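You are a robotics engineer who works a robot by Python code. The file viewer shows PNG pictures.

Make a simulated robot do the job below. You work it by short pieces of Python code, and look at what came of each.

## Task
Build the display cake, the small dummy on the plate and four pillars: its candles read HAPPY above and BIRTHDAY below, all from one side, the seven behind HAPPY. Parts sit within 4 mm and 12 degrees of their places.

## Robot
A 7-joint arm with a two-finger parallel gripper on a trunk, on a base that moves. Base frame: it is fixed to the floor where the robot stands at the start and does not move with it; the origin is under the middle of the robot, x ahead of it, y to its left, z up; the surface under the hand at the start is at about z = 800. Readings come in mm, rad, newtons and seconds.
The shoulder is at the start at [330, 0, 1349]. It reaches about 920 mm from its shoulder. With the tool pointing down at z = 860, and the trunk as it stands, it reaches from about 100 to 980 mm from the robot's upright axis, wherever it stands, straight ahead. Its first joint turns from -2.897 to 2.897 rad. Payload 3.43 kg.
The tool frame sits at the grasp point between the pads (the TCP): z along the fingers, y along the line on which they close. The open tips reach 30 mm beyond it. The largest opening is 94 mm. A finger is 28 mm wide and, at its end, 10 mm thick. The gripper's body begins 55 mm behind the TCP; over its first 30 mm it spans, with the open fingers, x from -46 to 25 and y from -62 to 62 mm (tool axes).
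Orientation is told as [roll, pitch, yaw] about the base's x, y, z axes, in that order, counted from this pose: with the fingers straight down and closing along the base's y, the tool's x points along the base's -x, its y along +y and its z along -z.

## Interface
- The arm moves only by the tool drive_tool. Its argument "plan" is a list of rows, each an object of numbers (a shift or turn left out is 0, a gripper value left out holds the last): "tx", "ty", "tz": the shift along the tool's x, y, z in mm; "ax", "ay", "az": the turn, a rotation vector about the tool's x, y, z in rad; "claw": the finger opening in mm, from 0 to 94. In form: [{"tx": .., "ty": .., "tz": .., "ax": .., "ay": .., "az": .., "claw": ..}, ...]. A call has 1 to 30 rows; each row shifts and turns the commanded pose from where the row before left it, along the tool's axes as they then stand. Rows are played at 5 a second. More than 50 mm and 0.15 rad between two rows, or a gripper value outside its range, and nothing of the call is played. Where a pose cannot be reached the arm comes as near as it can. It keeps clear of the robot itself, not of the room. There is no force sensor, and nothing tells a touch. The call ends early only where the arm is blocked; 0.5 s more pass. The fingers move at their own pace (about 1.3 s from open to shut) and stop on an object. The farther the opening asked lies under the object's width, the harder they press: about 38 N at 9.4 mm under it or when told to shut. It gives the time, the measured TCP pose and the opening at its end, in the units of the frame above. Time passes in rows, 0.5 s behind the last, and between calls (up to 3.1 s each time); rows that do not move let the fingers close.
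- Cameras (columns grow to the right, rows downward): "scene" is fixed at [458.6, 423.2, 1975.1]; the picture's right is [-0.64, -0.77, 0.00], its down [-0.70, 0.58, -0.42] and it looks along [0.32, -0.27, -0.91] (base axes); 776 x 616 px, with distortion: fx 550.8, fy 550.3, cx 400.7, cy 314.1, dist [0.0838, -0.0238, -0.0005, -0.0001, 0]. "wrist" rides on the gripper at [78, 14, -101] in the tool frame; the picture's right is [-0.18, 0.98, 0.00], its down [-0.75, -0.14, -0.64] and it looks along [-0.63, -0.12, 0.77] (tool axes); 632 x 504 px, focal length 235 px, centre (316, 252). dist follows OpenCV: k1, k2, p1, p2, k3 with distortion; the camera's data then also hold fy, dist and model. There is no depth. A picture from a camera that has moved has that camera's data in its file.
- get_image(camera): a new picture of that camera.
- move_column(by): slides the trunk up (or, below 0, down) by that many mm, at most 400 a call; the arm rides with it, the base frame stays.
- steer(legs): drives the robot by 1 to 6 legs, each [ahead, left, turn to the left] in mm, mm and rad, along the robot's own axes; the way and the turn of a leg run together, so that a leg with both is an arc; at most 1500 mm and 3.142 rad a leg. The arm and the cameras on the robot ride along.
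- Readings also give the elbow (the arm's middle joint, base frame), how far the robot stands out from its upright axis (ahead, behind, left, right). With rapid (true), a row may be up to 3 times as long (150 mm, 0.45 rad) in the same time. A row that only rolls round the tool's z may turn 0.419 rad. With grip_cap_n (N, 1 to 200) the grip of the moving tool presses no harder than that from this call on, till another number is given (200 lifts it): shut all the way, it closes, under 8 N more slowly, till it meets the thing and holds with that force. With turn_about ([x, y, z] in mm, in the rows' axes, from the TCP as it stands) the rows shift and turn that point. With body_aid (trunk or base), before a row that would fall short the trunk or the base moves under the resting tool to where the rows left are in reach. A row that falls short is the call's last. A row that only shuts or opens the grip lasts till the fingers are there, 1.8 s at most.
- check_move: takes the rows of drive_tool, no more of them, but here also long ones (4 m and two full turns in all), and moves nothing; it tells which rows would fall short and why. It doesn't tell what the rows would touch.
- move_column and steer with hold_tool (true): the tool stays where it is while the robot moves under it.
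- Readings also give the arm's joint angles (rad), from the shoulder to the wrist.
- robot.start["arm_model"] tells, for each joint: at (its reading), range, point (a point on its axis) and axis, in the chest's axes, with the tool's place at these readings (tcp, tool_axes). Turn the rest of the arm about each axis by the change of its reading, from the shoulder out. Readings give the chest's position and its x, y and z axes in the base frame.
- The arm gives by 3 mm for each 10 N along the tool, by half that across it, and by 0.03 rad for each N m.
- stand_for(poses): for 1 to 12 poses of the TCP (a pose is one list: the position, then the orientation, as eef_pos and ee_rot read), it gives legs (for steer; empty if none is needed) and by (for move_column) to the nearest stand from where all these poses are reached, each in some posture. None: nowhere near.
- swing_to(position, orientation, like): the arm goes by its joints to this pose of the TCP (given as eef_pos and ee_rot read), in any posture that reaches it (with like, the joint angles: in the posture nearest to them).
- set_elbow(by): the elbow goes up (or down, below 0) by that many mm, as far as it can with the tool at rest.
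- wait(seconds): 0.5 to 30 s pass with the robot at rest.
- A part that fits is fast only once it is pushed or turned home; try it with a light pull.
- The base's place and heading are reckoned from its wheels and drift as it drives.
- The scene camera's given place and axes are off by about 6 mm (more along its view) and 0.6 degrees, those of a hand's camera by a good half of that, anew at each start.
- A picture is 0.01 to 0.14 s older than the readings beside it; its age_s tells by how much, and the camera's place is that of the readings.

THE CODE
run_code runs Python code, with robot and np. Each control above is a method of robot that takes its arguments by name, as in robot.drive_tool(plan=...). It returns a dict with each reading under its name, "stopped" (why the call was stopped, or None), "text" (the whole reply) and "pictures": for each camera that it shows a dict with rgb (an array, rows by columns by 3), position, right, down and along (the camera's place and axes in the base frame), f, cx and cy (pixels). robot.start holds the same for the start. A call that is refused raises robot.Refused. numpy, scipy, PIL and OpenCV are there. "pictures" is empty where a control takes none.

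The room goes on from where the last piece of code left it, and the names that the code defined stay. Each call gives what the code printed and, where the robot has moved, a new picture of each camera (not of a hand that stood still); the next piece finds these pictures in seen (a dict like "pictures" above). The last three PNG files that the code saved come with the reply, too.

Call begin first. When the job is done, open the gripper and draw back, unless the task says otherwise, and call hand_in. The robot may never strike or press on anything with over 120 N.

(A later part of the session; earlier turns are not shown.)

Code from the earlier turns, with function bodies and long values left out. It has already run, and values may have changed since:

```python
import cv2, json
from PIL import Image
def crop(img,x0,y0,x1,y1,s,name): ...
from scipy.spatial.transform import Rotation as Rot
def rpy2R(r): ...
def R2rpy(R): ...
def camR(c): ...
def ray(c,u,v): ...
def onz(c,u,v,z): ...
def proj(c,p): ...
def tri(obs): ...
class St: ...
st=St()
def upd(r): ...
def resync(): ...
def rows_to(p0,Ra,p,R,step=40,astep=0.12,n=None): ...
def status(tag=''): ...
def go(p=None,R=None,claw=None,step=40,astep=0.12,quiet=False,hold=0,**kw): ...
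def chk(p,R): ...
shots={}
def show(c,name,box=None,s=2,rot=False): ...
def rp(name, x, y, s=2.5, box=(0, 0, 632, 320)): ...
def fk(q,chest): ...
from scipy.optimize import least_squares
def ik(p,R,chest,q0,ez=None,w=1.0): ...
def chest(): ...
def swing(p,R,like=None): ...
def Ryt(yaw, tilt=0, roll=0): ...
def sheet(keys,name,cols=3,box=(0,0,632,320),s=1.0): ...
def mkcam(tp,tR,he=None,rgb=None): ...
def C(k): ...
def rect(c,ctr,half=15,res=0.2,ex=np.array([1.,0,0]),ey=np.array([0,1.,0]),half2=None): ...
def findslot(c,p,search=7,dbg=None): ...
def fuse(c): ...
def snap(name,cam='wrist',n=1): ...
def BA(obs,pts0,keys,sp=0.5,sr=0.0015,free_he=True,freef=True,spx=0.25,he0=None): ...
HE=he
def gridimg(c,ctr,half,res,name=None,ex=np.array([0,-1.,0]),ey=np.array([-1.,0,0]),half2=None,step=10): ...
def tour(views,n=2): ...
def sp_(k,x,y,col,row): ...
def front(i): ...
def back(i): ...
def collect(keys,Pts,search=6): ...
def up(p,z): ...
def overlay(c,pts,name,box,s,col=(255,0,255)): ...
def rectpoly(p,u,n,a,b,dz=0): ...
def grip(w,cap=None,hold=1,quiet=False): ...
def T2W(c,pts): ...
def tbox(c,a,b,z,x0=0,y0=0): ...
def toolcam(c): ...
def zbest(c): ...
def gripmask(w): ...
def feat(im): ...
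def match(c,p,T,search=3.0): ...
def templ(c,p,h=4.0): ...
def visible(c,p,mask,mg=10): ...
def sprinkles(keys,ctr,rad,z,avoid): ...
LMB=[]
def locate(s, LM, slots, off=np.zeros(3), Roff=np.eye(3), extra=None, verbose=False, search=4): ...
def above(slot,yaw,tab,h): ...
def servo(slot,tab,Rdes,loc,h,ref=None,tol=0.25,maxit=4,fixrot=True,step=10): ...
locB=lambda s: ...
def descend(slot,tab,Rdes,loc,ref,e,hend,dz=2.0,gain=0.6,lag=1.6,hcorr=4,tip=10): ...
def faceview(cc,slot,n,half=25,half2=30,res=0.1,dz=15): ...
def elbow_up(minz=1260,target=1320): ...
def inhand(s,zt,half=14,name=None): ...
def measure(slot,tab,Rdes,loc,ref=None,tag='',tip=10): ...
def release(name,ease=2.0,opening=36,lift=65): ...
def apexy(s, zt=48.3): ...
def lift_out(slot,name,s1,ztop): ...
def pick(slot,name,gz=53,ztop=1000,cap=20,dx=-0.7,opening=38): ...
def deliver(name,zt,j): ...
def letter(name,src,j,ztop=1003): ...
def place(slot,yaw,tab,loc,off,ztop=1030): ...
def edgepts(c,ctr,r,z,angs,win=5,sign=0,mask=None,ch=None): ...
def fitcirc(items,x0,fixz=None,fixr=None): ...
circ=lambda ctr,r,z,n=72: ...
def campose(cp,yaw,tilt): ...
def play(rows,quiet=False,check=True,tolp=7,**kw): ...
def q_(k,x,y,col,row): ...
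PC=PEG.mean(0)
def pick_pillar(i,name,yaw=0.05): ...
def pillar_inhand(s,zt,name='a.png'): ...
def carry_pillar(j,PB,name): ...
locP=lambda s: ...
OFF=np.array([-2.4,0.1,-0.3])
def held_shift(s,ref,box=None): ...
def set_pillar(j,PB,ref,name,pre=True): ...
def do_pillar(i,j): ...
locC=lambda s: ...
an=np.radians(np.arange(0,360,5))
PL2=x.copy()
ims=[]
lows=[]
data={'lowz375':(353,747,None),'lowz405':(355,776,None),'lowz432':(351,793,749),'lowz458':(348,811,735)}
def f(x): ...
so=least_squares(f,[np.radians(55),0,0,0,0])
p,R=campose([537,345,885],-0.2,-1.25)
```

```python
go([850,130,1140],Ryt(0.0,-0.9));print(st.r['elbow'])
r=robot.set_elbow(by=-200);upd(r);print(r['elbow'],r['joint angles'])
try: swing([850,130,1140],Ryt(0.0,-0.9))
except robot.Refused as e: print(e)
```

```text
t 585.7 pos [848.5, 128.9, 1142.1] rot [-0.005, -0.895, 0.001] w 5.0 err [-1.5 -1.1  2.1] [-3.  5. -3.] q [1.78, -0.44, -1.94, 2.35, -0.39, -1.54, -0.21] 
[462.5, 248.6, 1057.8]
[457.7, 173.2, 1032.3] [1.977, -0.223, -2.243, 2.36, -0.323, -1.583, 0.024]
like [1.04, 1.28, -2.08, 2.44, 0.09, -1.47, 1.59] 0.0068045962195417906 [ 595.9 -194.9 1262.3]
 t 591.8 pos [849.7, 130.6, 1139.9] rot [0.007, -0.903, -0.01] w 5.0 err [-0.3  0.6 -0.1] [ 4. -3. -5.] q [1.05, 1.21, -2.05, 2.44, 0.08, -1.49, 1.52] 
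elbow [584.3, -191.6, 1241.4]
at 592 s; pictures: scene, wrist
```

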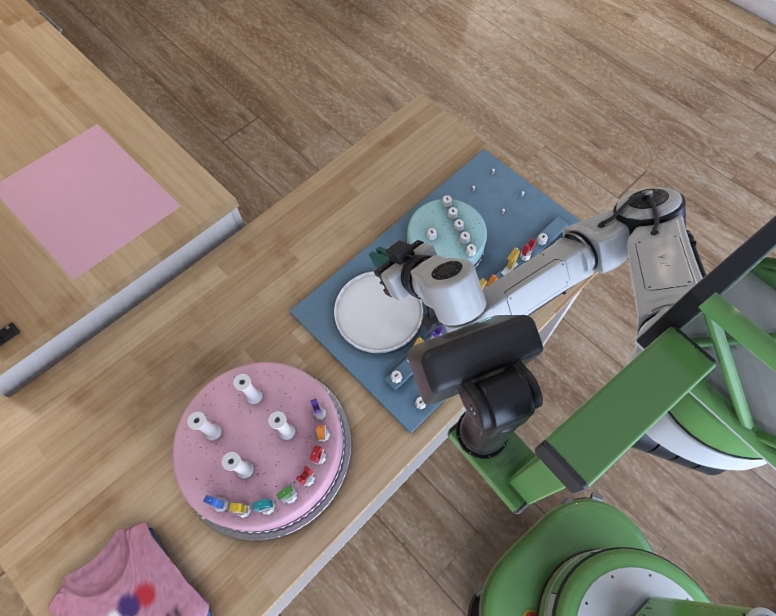

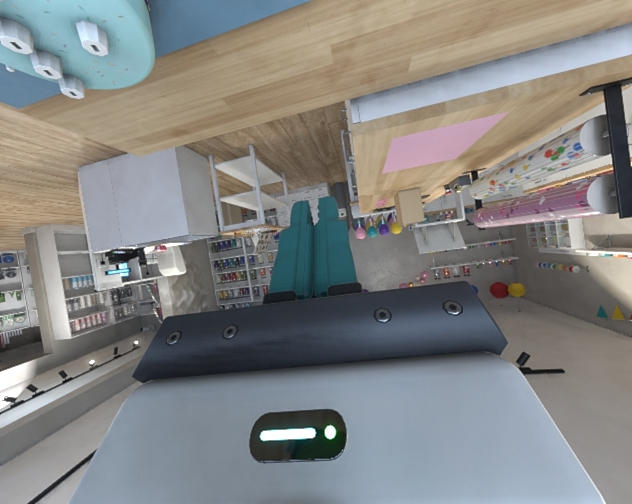

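```python
go([830,300,1100],Ryt(0.2,0),claw=94,quiet=True);elbow_up(1280,1330)
tour([('w4',[828,400,1075],0.12,0,0),('w5',[830,500,1075],0.5,0,0)])
for k in('w4','w5'):
    p_,R_,info=locate(shots[k],LMB,[],OFF,search=6);print(info)
go([860,300,1075],Ryt(0.2),quiet=True)
tour([('e6',[900,130,990],0.1,0,0),('e7',[900,170,960],1.6,0,0),('e8',[880,110,960],3.0,0,0)])
x=PL2.copy()
for win in (5,2):
    items=[]
    for k in ('e6','e7','e8'):
        c=C(k)
        for t,uv,g in edgepts(c,x[:2],x[3],x[2],an,win,-1,gripmask(94)):
            d=np.array([np.cos(t),np.sin(t)]);p=x[:2]+d*x[3]
            if d@(c['position'][:2]-p)<0: items.append((c,uv))
    x,m=fitcirc(items,x,fixr=102.2);print(x,m,len(items))
PL3=x.copy()
def pinchpose(ctr,zr,beta,alpha=np.radians(27),s=-1,back=0,tipz=30):
    er=np.array([np.cos(beta),np.sin(beta),0]);ez=np.array([0,0,1.])
    d=-np.sin(alpha)*er-np.cos(alpha)*ez;n=np.cos(alpha)*er-np.sin(alpha)*ez
    R=np.stack([np.cross(s*n,d),s*n,d],1)
    foot=np.array([ctr[0],ctr[1],zr-4.5])+96*er
    return foot+3.5*n-(tipz+back)*d,R
BETA=np.radians(140)
for ctr,zr,b in((PL3,PL3[2],BETA),(PL3,1050,BETA),(PC,1040,BETA-0.05),(PC,1006,BETA-0.05)):
    p,R=pinchpose(ctr,zr,b);q,e,el=ik(p,R,chest(),np.array(st.r['joint angles']));print(p,np.round(q,2).tolist(),round(e,1),el,'cam',p+R@HE['p'])
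```

```text
w4 [0.17, 1.34, -1.66, 1.8, 1.33, -1.54, 1.52] [753.7, 64.6, 1300.4] [ 1.1  1.6 -1.2]
w5 [-0.12, 1.38, -1.64, 1.5, 1.39, -1.49, 1.13] [748.5, 169.2, 1315.3] [ 1.6  0.4 -0.7]
{'n': 74, 'ns': 0, 'med': 0.05, 'dx': [0.7, 0.8, 0.3, -0.1, -0.6, 2.9]}
{'n': 94, 'ns': 0, 'med': 0.05, 'dx': [-0.1, 0.3, 0.2, 0.9, -1.6, 2.1]}
e6 [0.72, 1.29, -1.86, 1.8, 1.23, -1.36, 1.04] [679.8, -120.5, 1275.3] [3.  1.  0.9]
e7 [0.58, 1.38, -2.01, 1.73, 1.29, -1.18, -0.35] [708.5, -82.7, 1301.3] [1.1 0.1 0.8]
e8 [0.68, 1.51, -2.16, 1.84, 1.33, -1.03, -1.75] [696.8, -117.1, 1344.8] [-1.1  1.5  0.4]
[901.1 116.8 825.6 102.2] 0.3344928371327853 168
[901.1 116.8 825.5 102.2] 0.32890910780625404 168
[814.7 189.3 846.2] [0.43, 1.2, -2.4, 1.81, 0.59, -1.33, -2.12] 0.0 [ 706.3  -27.4 1225.4] cam [840.6 271.8 942.2]
[ 814.7  189.3 1070.6] [0.53, 1.61, -2.1, 2.3, 0.96, -1.56, -2.12] 0.0 [ 728.1  -69.2 1380.5] cam [ 840.6  271.8 1166.7]
[ 746.1  568.5 1060.6] [-0.53, 1.52, -1.96, 1.4, 1.39, -1.61, -2.0] 0.0 [ 693.3  306.5 1354.9] cam [ 776.1  649.7 1156.7]
[ 746.1  568.5 1026.6] [-0.54, 1.45, -1.96, 1.35, 1.33, -1.59, -2.01] 0.0 [ 687.5  308.9 1328.1] cam [ 776.1  649.7 1122.7]
at 607 s; pictures: scene, wrist
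```

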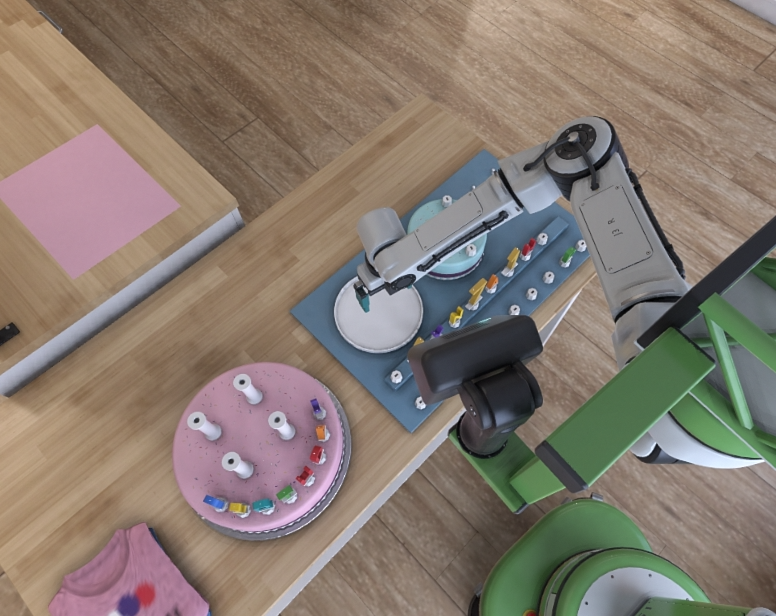

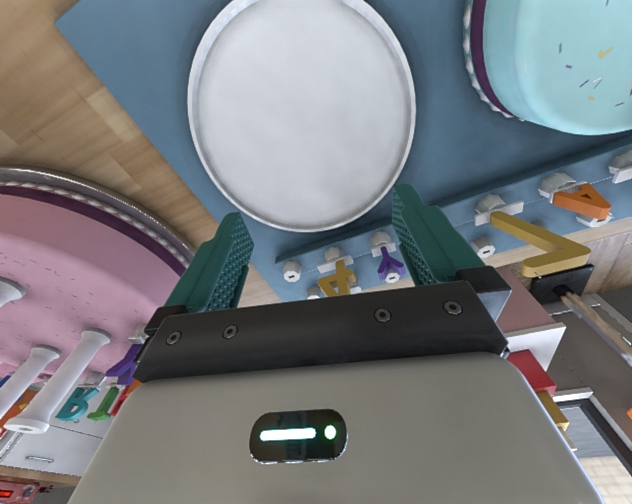

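```python
def circle_basis(n,ref=np.array([1.,0,0])):
    a_=ref-n*(ref@n);a_/=np.linalg.norm(a_);return a_,np.cross(n,a_)
def fit_plate(c,ctr,n,mask,wins=(5,2),prior_n=None,dbg=None,minq=0.6):
    ctr=np.array(ctr,float);n=np.array(n,float);n0=n.copy()
    lab=cv2.cvtColor(c['rgb'],cv2.COLOR_RGB2LAB).astype(np.float32)
    for win in wins:
        a_,b_=circle_basis(n);E=[]
        for t in np.radians(np.arange(0,360,3)):
            d=a_*np.cos(t)+b_*np.sin(t);p=ctr+102.2*d
            v=c['position']-p;fac=d@v/np.linalg.norm(v)
            dz=-9.5 if fac>0 else 0
            p=p+n*dz
            if not visible(c,p,mask,8): continue
            u0=proj(c,p);tn=proj(c,p+np.cross(n,d))-u0;tn/=np.linalg.norm(tn);nn=np.array([tn[1],-tn[0]])
            if nn@(proj(c,p+d)-u0)<0: nn=-nn
            ts=np.arange(-win,win+0.01,0.1)*1.3;uv=(u0+ts[:,None]*nn).astype(np.float32)
            pr=cv2.remap(lab,uv[None,:,0],uv[None,:,1],cv2.INTER_CUBIC)
            g=np.gradient(cv2.GaussianBlur(pr,(0,0),3)[0],axis=0);g=np.sqrt((g**2*[1,5,5]).sum(1))
            i=np.argmax(g[3:-3])+3
            if 3<i<len(ts)-4 and g[i]>minq: E.append((uv[i],dz,ray(c,*uv[i])))
        D=np.array([e[2] for e in E]);DZ=np.array([e[1] for e in E])
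        def f(x):
            nn=n+a_*x[3]/100+b_*x[4]/100;nn/=np.linalg.norm(nn);cc=ctr+x[:3]
            t=((cc-c['position'])@nn+DZ)/(D@nn);Pp=c['position']+D*t[:,None]-cc-DZ[:,None]*nn
            r=(np.linalg.norm(Pp,axis=1)-102.2)*(150/t)*np.sqrt(np.abs(D@nn))
            return np.r_[r/0.15,(nn-n0)/(prior_n or 1)]
        so=least_squares(f,np.zeros(5),loss='soft_l1');so=least_squares(f,so.x,loss='cauchy')
        x=so.x;ctr=ctr+x[:3];n=n+a_*x[3]/100+b_*x[4]/100;n/=np.linalg.norm(n)
    if dbg:
        a_,b_=circle_basis(n)
        im=overlay(c,[[ctr+n*dz+102.2*(a_*np.cos(t)+b_*np.sin(t)) for t in np.linspace(0,6.283,120)] for dz in(0,-9.5)],None,(0,0,632,330),2.4)
        for e in E: cv2.circle(im,(int((e[0][0]+.5)*2.4),int((e[0][1]+.5)*2.4)),2,(255,255,0),-1)
        Image.fromarray(im).save(dbg)
    return ctr,n,len(E),float(np.median(np.abs(so.fun[:-3]))*0.15)
def plate_in_tool(s,ctr,n=np.array([0,0,1.]),**kw):
    c=C(s);ct,nn,k,m=fit_plate(c,ctr,n,gripmask(s['w']),**kw)
    return c['tR'].T@(ct-c['tp']),c['tR'].T@nn,ct,nn,k,m
go([895,115,900],Ryt(3.0),claw=0,quiet=True);go([895,115,860],step=10,hold=3,quiet=True)
for z in (858,855,853.5,852,851,850,849,848):
    go([895,115,z],hold=1,quiet=True);s=snap('m')
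    pt,nt,ct,nn,k,m=plate_in_tool(s,PL3[:3],prior_n=0.002)
    h=-(pt@nt); print(z,'read',round(s['ap'][2],1),'TCP above rim top %.2f'%h,ct,k,round(m,2))
    if z<853 and h-(z-825.5)>h0+1.8: break
    if z==858: h0=h-(z-825.5)
go([895,115,875],step=10,quiet=True)
```

```text
858 read 857.4 TCP above rim top 31.87 [900.6 116.1 825.5] 69 0.03
855 read 854.0 TCP above rim top 28.63 [900.7 116.4 825.3] 68 0.01
853.5 read 852.9 TCP above rim top 27.26 [900.7 116.7 825.6] 68 0.03
852 read 850.8 TCP above rim top 26.17 [900.7 117.1 824.6] 66 0.04
851 read 850.8 TCP above rim top 26.18 [900.7 117.1 824.6] 66 0.04
850 read 850.8 TCP above rim top 26.14 [900.7 117.1 824.6] 66 0.05
at 615 s; pictures: scene, wrist
```

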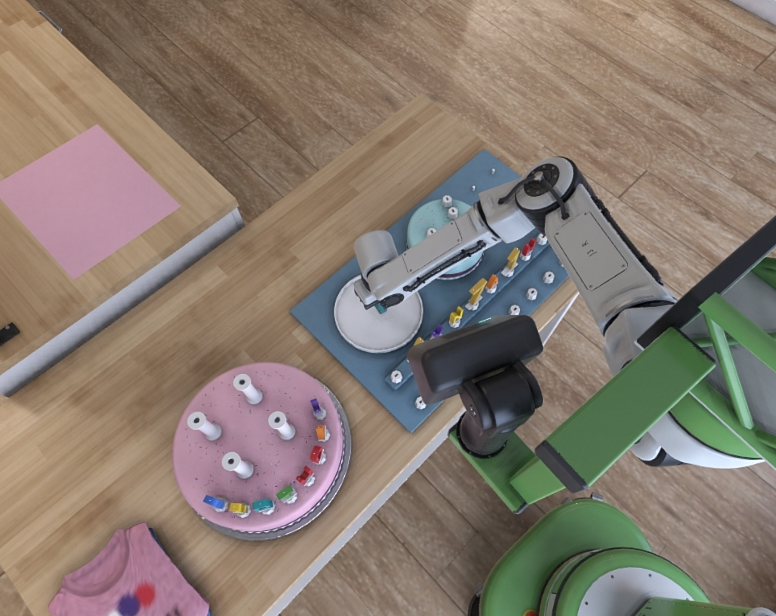

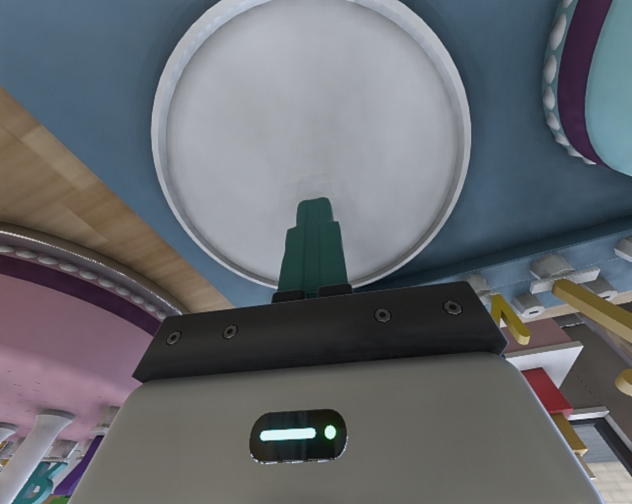

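```python
PLc=np.array([900.7,116.6,825.3])
pg,Rg=pinchpose(PLc,PLc[2],BETA,tipz=30.5,back=0.2)
PT_des=Rg.T@(PLc-pg);print(PT_des)
go([885,130,930],Ryt(3.6),claw=18,quiet=True)
go(pg-Rg[:,2]*70+[25,-20,0],Rg,astep=0.08)
go(pg-Rg[:,2]*20,Rg,step=12,hold=2);print(st.r['elbow'])
s=snap('pl_h',n=2)
pt,nt,ct,nn,k,m=plate_in_tool(s,PLc,prior_n=0.01,dbg='a.png');print(pt-PT_des,1000*nn,ct,k,m)
```

```text
[-0.  91.1 70.3]
 t 618.4 pos [816.0, 189.9, 909.0] rot [0.474, -0.002, -2.269] w 18.1 err [1.3 0.2 0.1] [-3. -1. -0.] q [0.42, 1.35, -2.37, 1.98, 0.69, -1.38, -2.08] 
 t 619.7 pos [808.6, 195.7, 863.8] rot [0.471, -0.002, -2.268] w 18.1 err [ 1.5  0.6 -0.6] [-1.  1.  1.] q [0.43, 1.22, -2.38, 1.86, 0.61, -1.38, -2.11] 
[708.5, -29.4, 1231.4]
[ 0.2  1.3 20.1] [   0.5   -0.  1000. ] [901.7 115.7 825.1] 76 0.044168682362064136
at 620 s; pictures: scene, wrist, a.png
```

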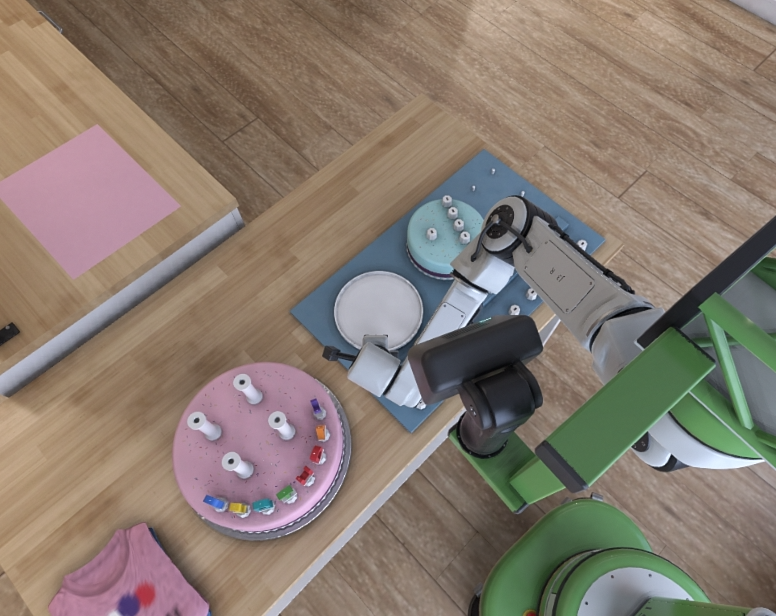

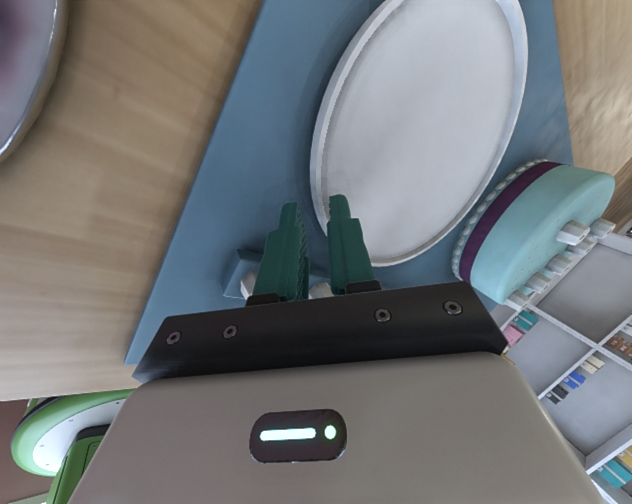

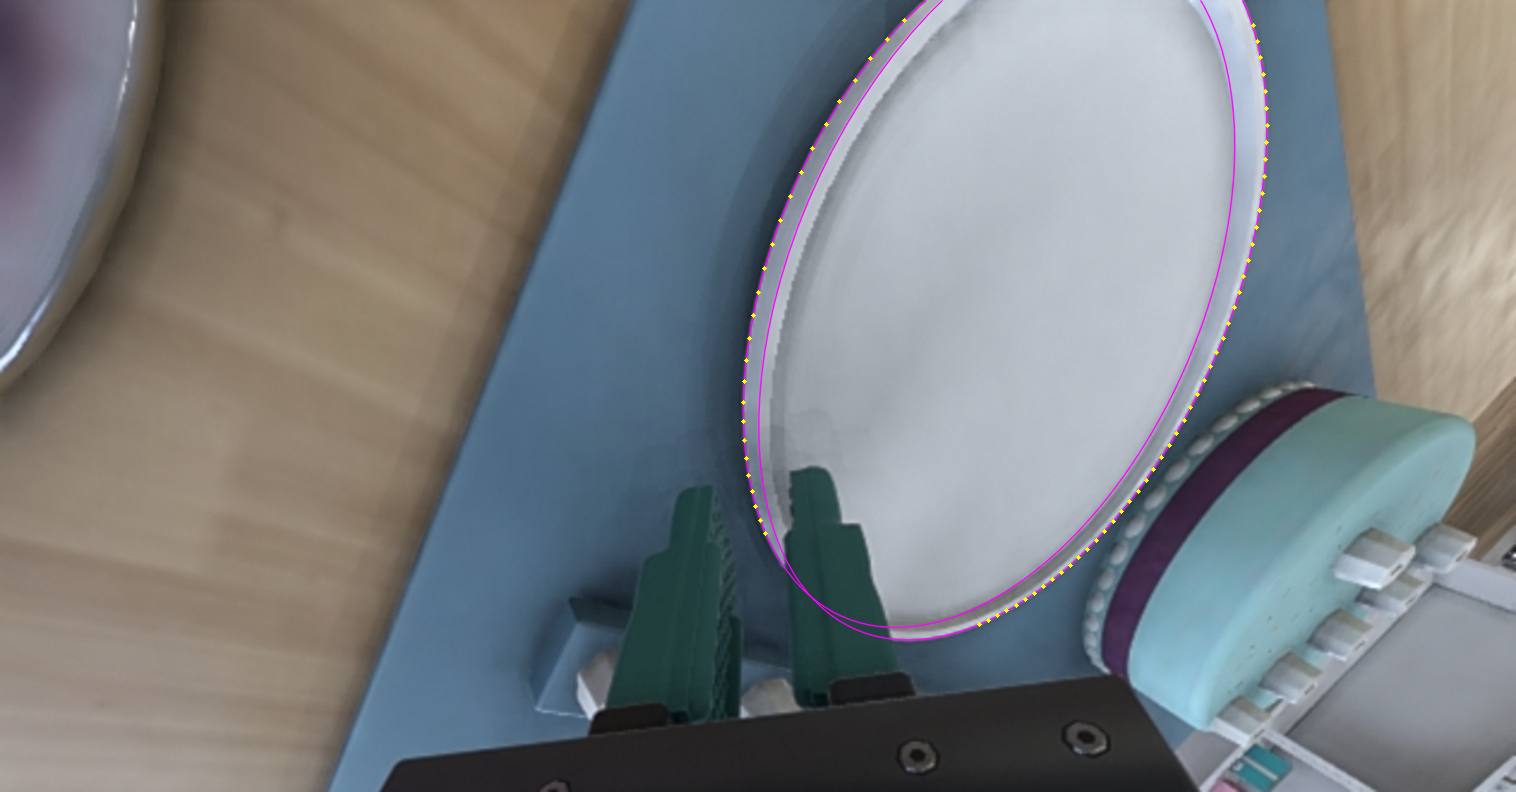

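```python
def pl_meas(tag,ctr=None,n=np.array([0,0,1.]),prior=0.01,dbg=None):
    s=snap(tag,n=2);pt,nt,ct,nn,k,m=plate_in_tool(s,PLc if ctr is None else ctr,n,prior_n=prior,dbg=dbg)
    print(tag,'d_tool',np.round(pt-PT_des,2).tolist(),'tilt mrad',np.round(1000*nn[:2]),'ctr',ct,k,round(m,2),'w',st.r['width']);return pt,nt,ct,nn,s
e=pt-PT_des
for back in (6,1.5,0,0):
    go(st.p+st.R@(e-[0,0.2,back]),step=5,hold=2,quiet=True);pt,nt,ct,nn,s=pl_meas('pl_pre');e=pt-PT_des
    if back==0 and np.abs(e-[0,0.2,0]).max()<0.45: break
pre=(pt,nt,s)
grip(0,8,hold=3,quiet=True);pl_meas('pl_g1',prior=0.1)
grip(0,200,hold=3,quiet=True);g2=pl_meas('pl_g2',prior=0.1,dbg='a.png')
Image.fromarray(np.hstack([overlay(toolcam(shots[k]),[],None,(275,160,365,250),6) for k in ('pl_pre','pl_g1','pl_g2')])).save('b.png')
```

```text
pl_pre d_tool [-0.41, 0.77, 5.87] tilt mrad [-0.  1.] ctr [902.  115.7 825.8] 74 0.03 w 18.1
pl_pre d_tool [0.28, -0.73, 1.55] tilt mrad [1. 1.] ctr [902.2 115.7 825.5] 68 0.02 w 18.1
pl_pre d_tool [0.02, 0.15, -0.4] tilt mrad [0. 0.] ctr [901.6 116.1 825.8] 69 0.01 w 18.1
pl_g1 d_tool [-4.44, 0.22, -0.14] tilt mrad [0. 4.] ctr [898.3 112.4 825.9] 66 0.04 w 7.5
pl_g2 d_tool [-4.41, 0.22, -0.19] tilt mrad [1. 4.] ctr [898.3 112.5 825.9] 66 0.04 w 7.5
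at 625 s; pictures: scene, wrist, a.png, b.png
```

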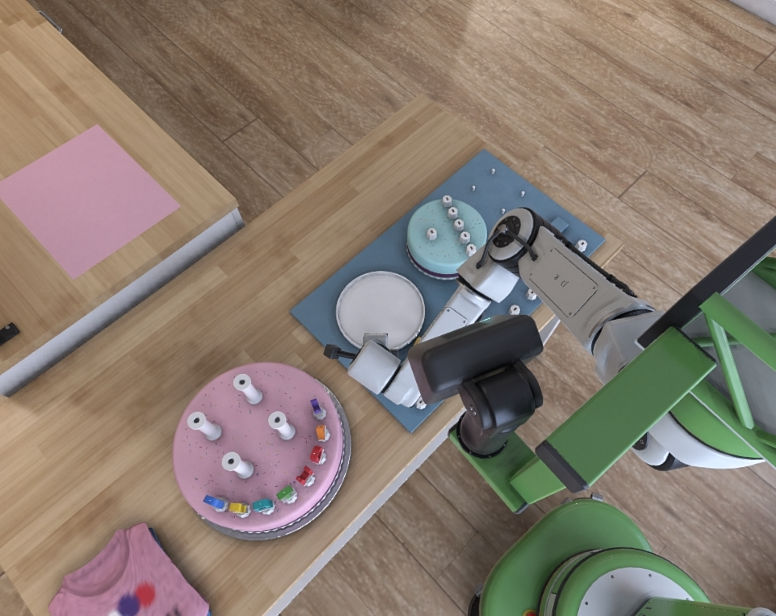

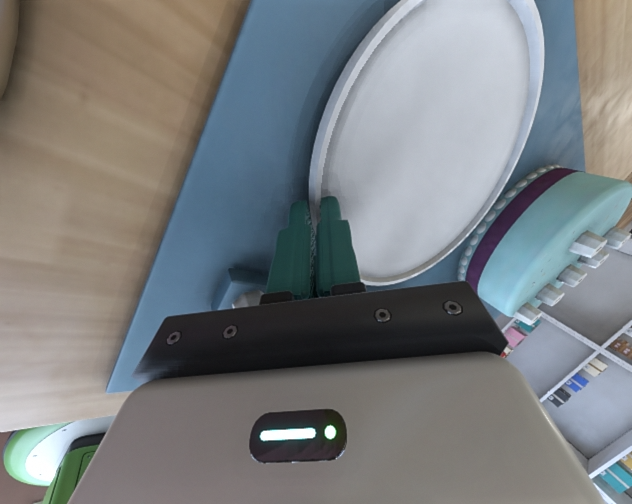

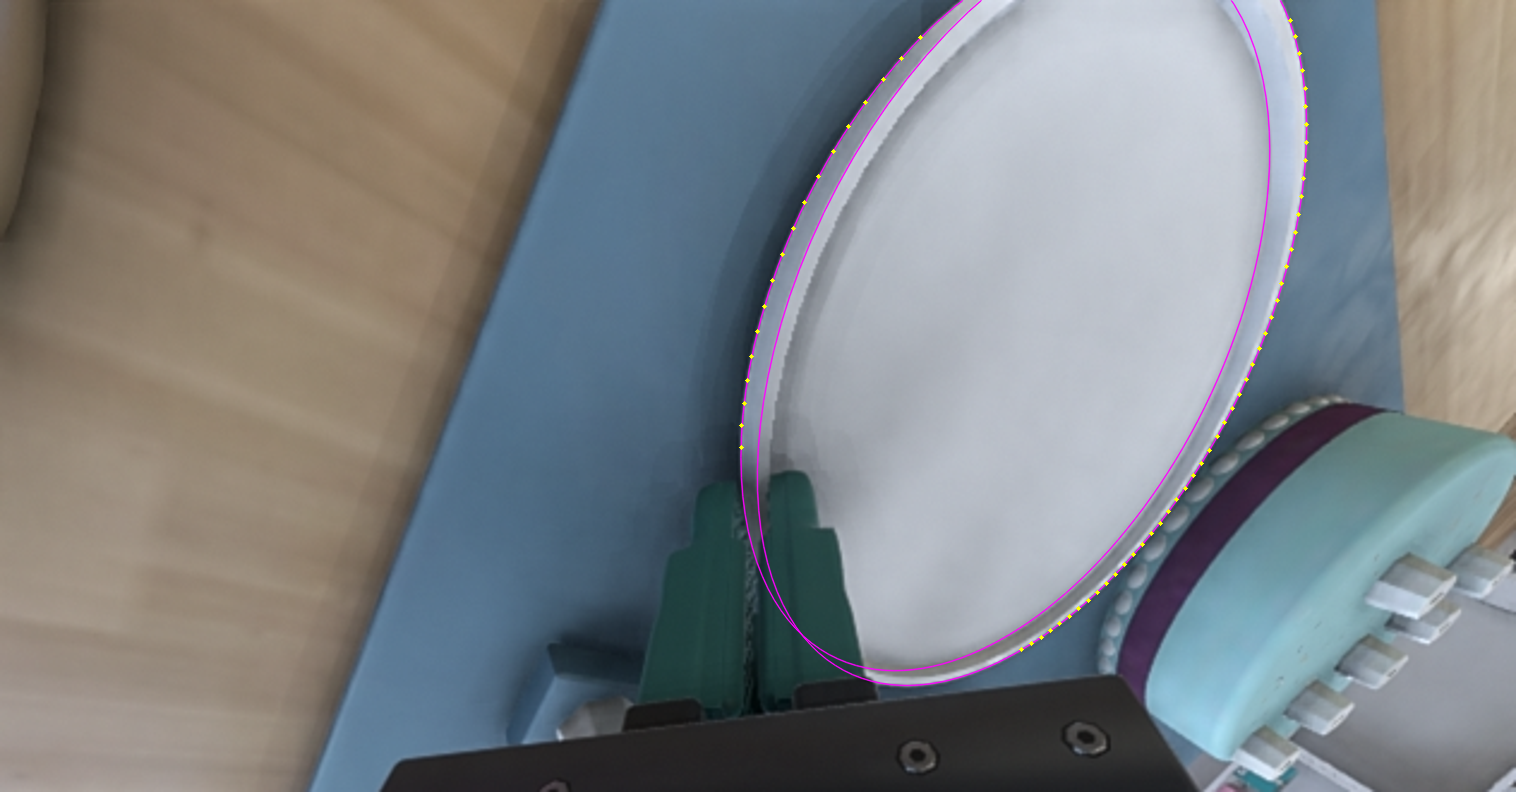

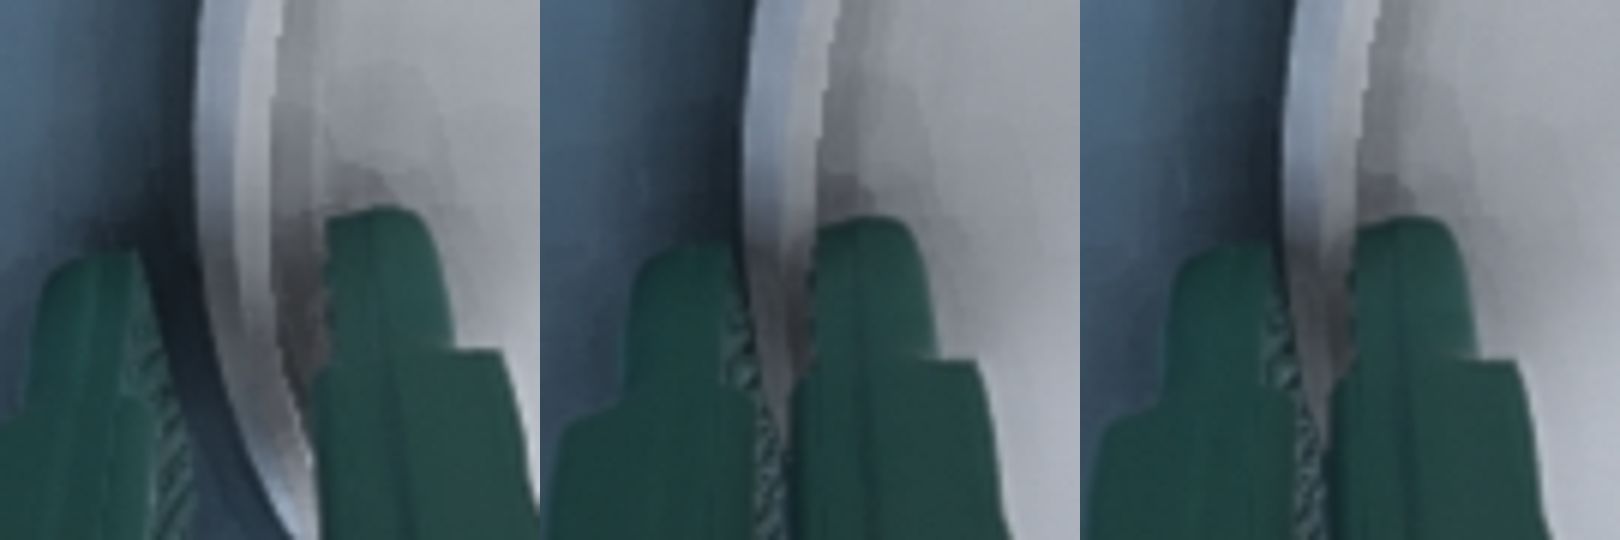

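```python
HELD=dict(pt=g2[0],nt=g2[1])
def pl_held(tag,dbg=None,prior=0.1,wins=(5,2),quiet=False):
    s=snap(tag,n=2);c=toolcam(s)
    pt,nt,k,m=fit_plate(c,HELD['pt'],HELD['nt'],gripmask(s['w']),prior_n=prior,dbg=dbg,wins=wins)
    nw=s['aR']@nt
    if not quiet: print(tag,'d_tool',np.round(pt-g2[0],2).tolist(),'tilt mrad',np.round(1000*nw[:2]),'z',round((s['ap']+s['aR']@pt)[2],1),k,round(m,2),'w',st.r['width'])
    HELD.update(pt=pt,nt=nt);return s
for dz in (3,3,4,10):
    go(st.p+[0,0,dz],step=2.5,hold=2,quiet=True);s=pl_held('pl_l',dbg='a.png',wins=(6,3,2))
go(hold=10,quiet=True);s=pl_held('pl_l',dbg='a.png')
```

```text
pl_l d_tool [0.08, -0.44, 0.76] tilt mrad [ 7. -6.] z 825.8 66 0.05 w 7.5
pl_l d_tool [0.29, -1.24, 2.71] tilt mrad [ 19. -21.] z 827.2 67 0.05 w 7.5
pl_l d_tool [0.73, -2.55, 5.39] tilt mrad [ 36. -43.] z 829.9 68 0.02 w 7.6
pl_l d_tool [3.76, 1.46, 8.01] tilt mrad [-38.   4.] z 839.8 50 0.33 w 7.6
pl_l d_tool [3.71, 1.69, 8.83] tilt mrad [-42.  10.] z 839.1 54 0.27 w 7.6
at 632 s; pictures: scene, wrist, a.png
```

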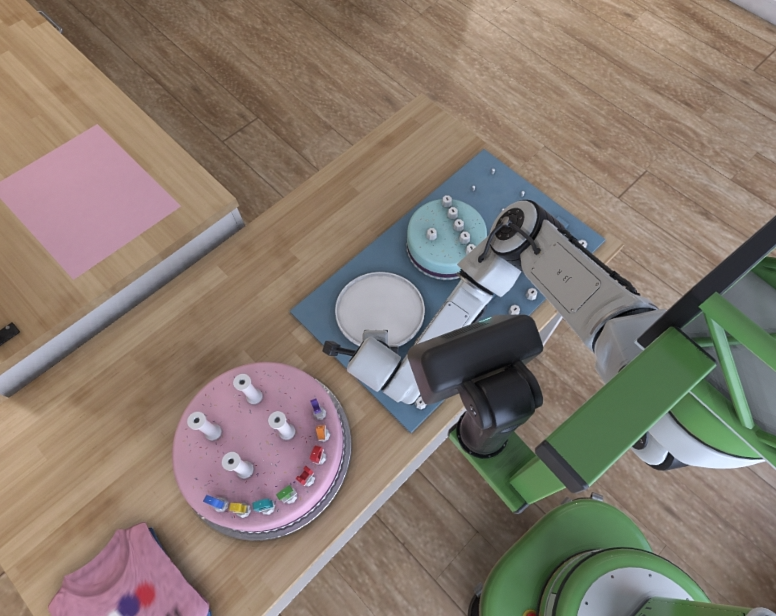

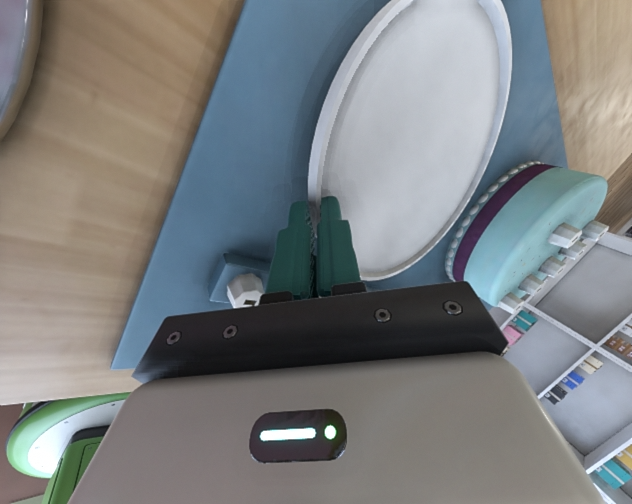

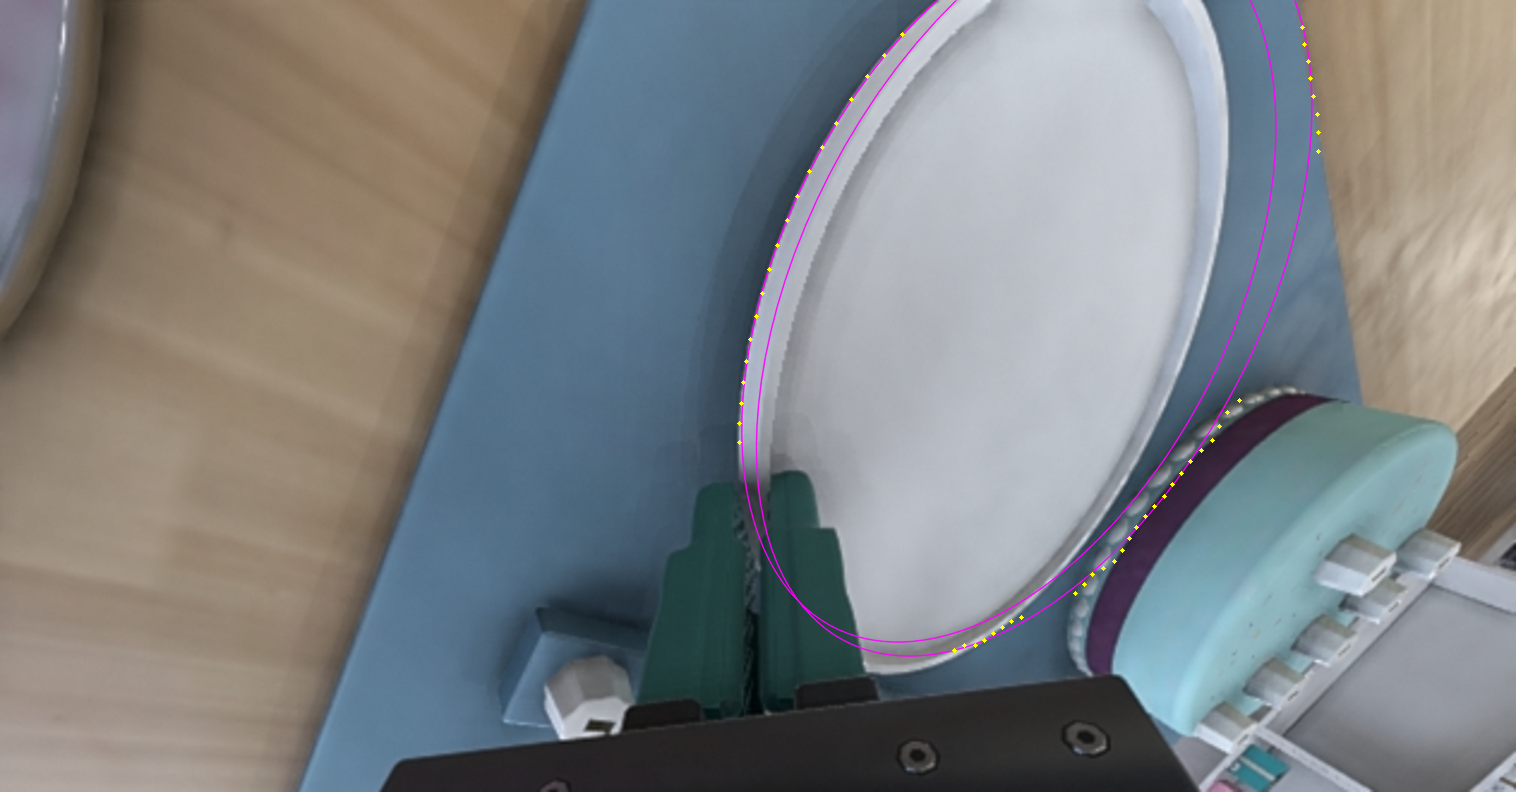

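```python
def pl_multi(s,angs=np.arange(-0.1,0.45,0.025),dbg='a.png',base=None):
    pt0,nt0=base or (g2[0],g2[1])
    c=toolcam(s);piv=np.array([0,0,28.]);best=None
    for a_ in angs:
        Rr=Rot.from_rotvec([a_,0,0]).as_matrix()
        try: pt,nt,k,m=fit_plate(c,piv+Rr@(pt0-piv),Rr@nt0,gripmask(s['w']),prior_n=0.1,wins=(5,2))
        except Exception as e: continue
        sc=k/(m+0.03)
        if k>25 and (best is None or sc>best[0]): best=(sc,pt,nt,k,m)
    _,pt,nt,k,m=best;fit_plate(c,pt,nt,gripmask(s['w']),prior_n=0.1,wins=(2,),dbg=dbg)
    HELD.update(pt=pt,nt=nt);nw=s['aR']@nt;ct=s['ap']+s['aR']@pt
    er=np.array([np.cos(BETA),np.sin(BETA),0]);a_,b_=circle_basis(nw,-er)
    print('ctr',ct,'tilt',np.round(1000*nw[:2]),round(float(np.degrees(np.arccos(nw[2]))),1),'far stud tip z',round((ct+70.7*a_-18.5*nw)[2],1),k,round(m,2),'d_tool',pt-pt0)
    return pt,nt
pl_multi(shots['pl_l'])
Image.fromarray(np.hstack([overlay(toolcam(shots[k]),[],None,(275,160,365,250),8) for k in ('pl_g2','pl_l')])).save('b.png')
```

```text
ctr [898.9 114.  834.4] tilt [ 77. -79.] 6.3 far stud tip z 808.2 71 0.01 d_tool [ 1.  -5.2 10.7]
at 632 s; pictures: a.png, b.png
```

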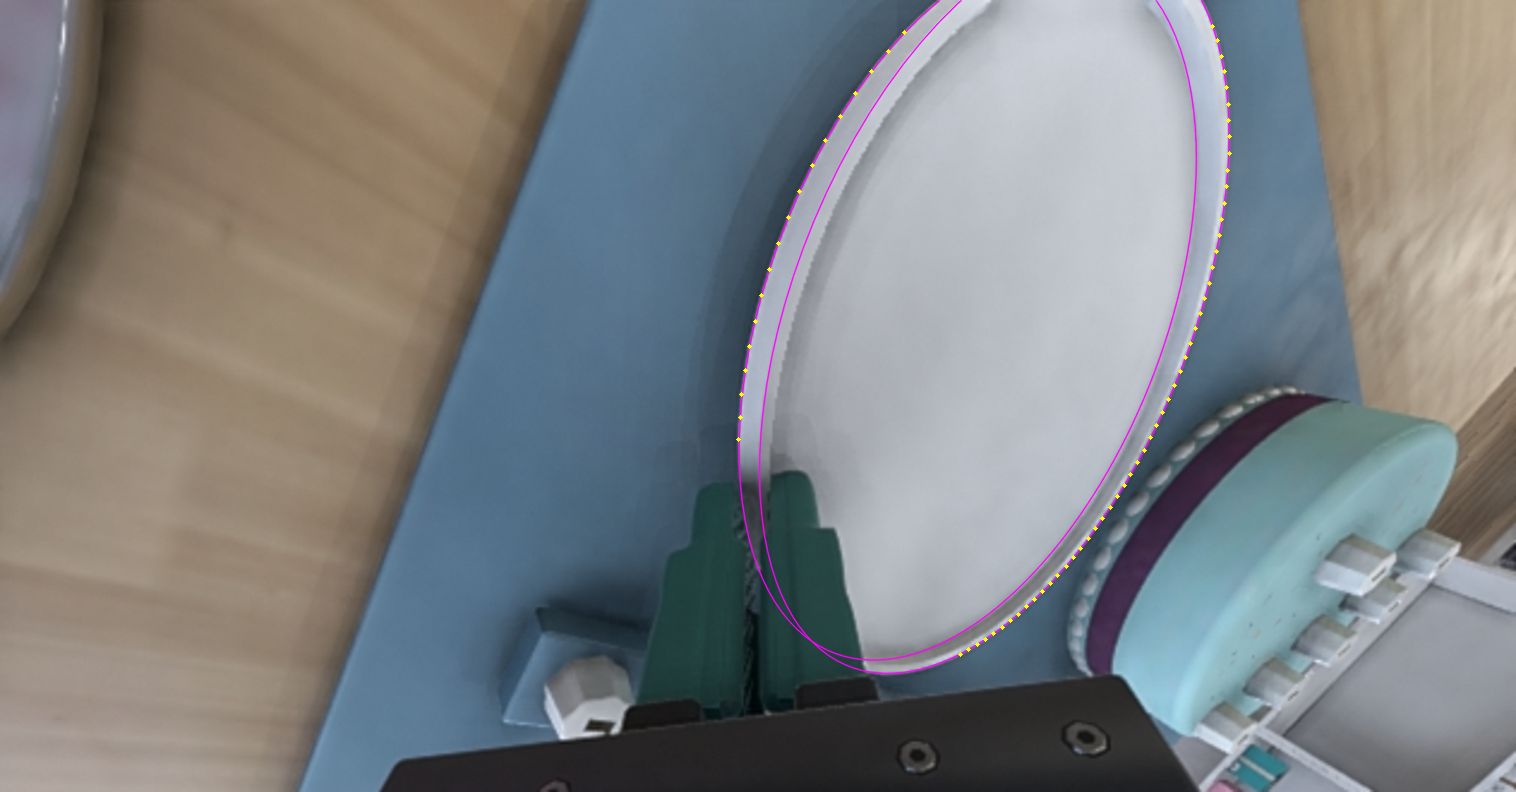

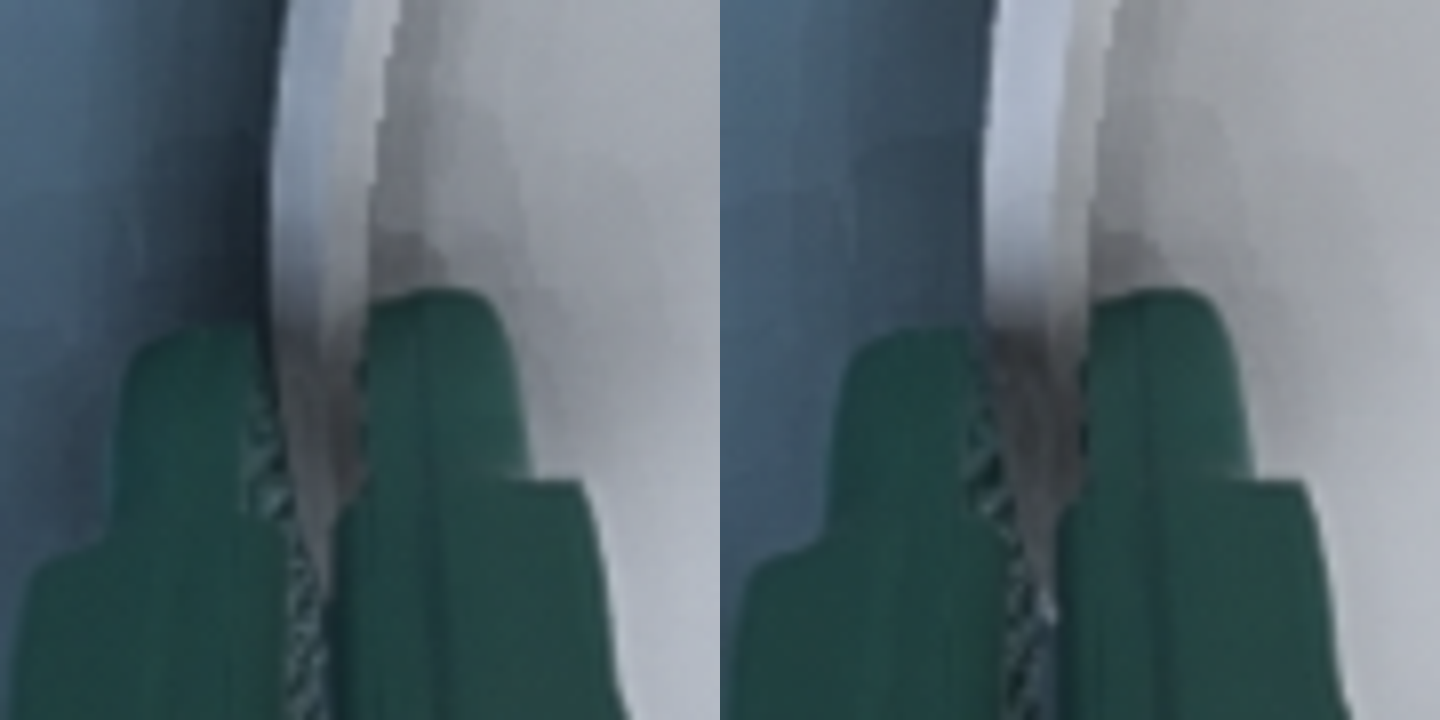

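```python
grip(0,200,hold=2);s=snap('pl_l2',n=2);pl_multi(s,np.arange(0.08,0.2,0.02))
go(st.p+[0,0,4],step=2,hold=2);s=snap('pl_l3',n=2);pl_multi(s,np.arange(0.08,0.2,0.02))
```

```text
t 632.3 pos [815.4, 189.8, 867.2] rot [0.473, -0.003, -2.269] w 7.6 err [0.7 0.9 0.4] [-3.  1. -0.] q [0.48, 1.18, -2.34, 1.85, 0.58, -1.41, -2.18] 
ctr [898.9 114.  834.4] tilt [ 77. -79.] 6.3 far stud tip z 808.3 71 0.02 d_tool [ 1.  -5.2 10.6]
 t 633.2 pos [814.6, 188.9, 871.5] rot [0.473, -0.003, -2.269] w 7.6 err [-0.1 -0.   0.7] [-3.  1. -0.] q [0.48, 1.18, -2.34, 1.86, 0.58, -1.41, -2.18] 
ctr [898.9 112.5 835.6] tilt [ 96. -94.] 7.7 far stud tip z 807.8 71 0.03 d_tool [ 1.1 -6.5 12.8]
at 633 s; pictures: scene, wrist, a.png
```

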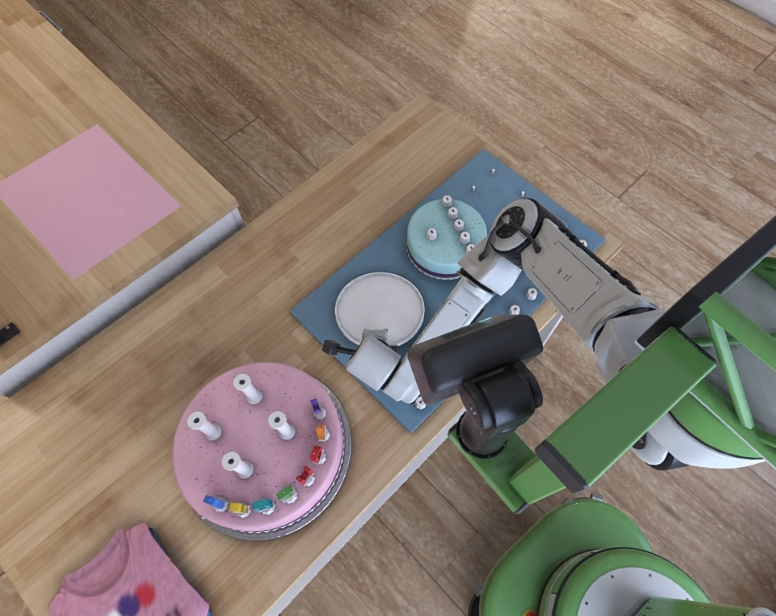

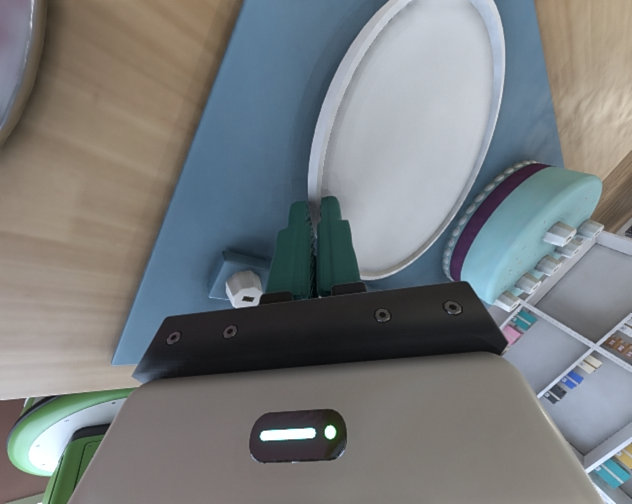

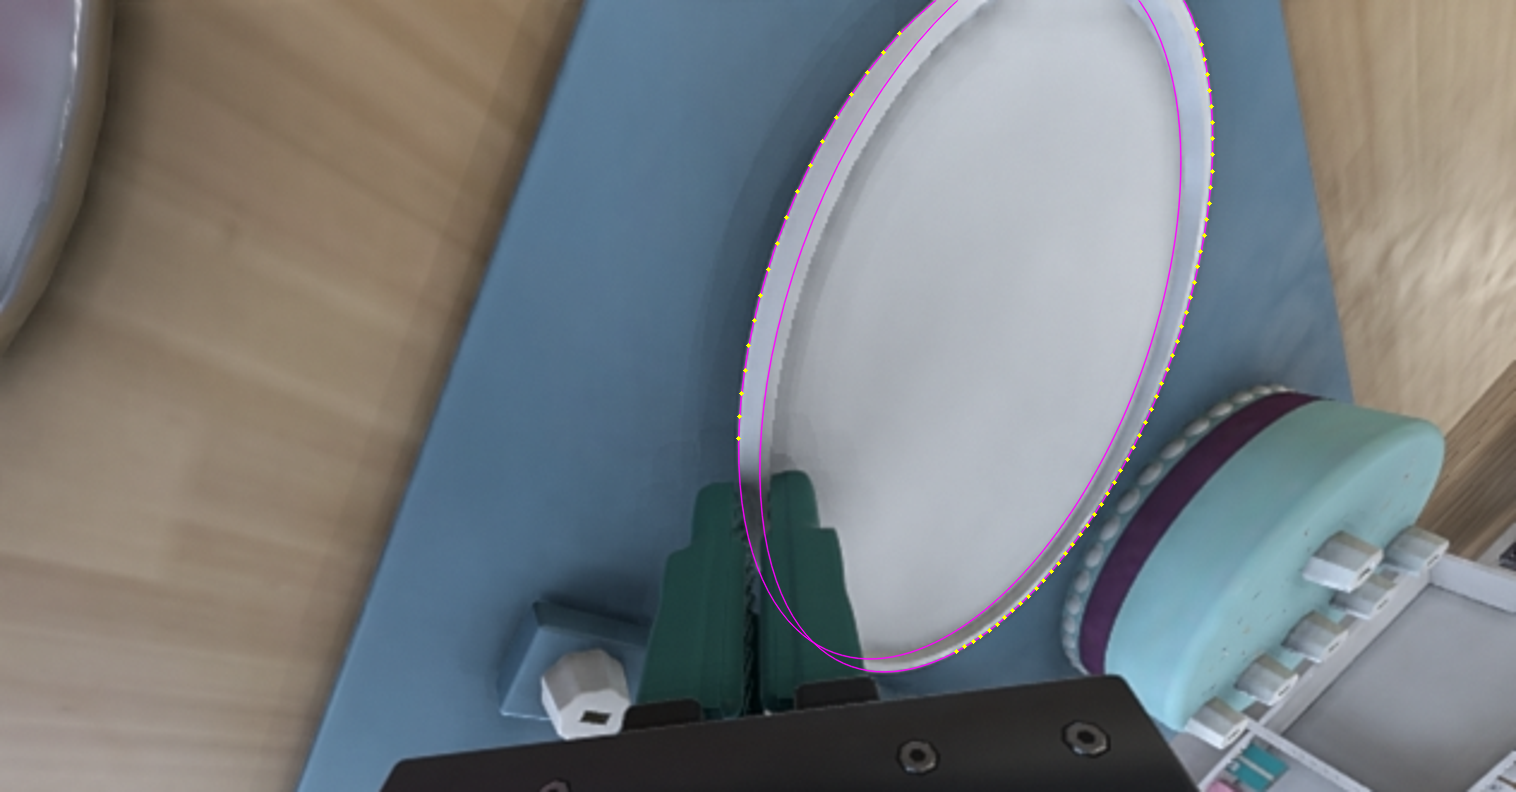

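```python
go(st.p+[0,0,-23.5],step=3,hold=2,quiet=True);s=snap('pl_d',n=2);pl_multi(s,np.arange(-0.02,0.05,0.02))
grip(17,200,hold=2,quiet=True)
r_=pl_meas('pl_open',ctr=np.array([898.5,113,825.6]),prior=0.01)
```

```text
ctr [898.3 113.8 826.5] tilt [-11.   8.] 0.8 far stud tip z 809.0 66 0.02 d_tool [ 0.1 -0.5  1.8]
pl_open d_tool [-5.07, -0.75, -0.3] tilt mrad [0. 1.] ctr [897.3 112.7 825.8] 67 0.05 w 16.9
at 637 s; pictures: scene, wrist, a.png
```

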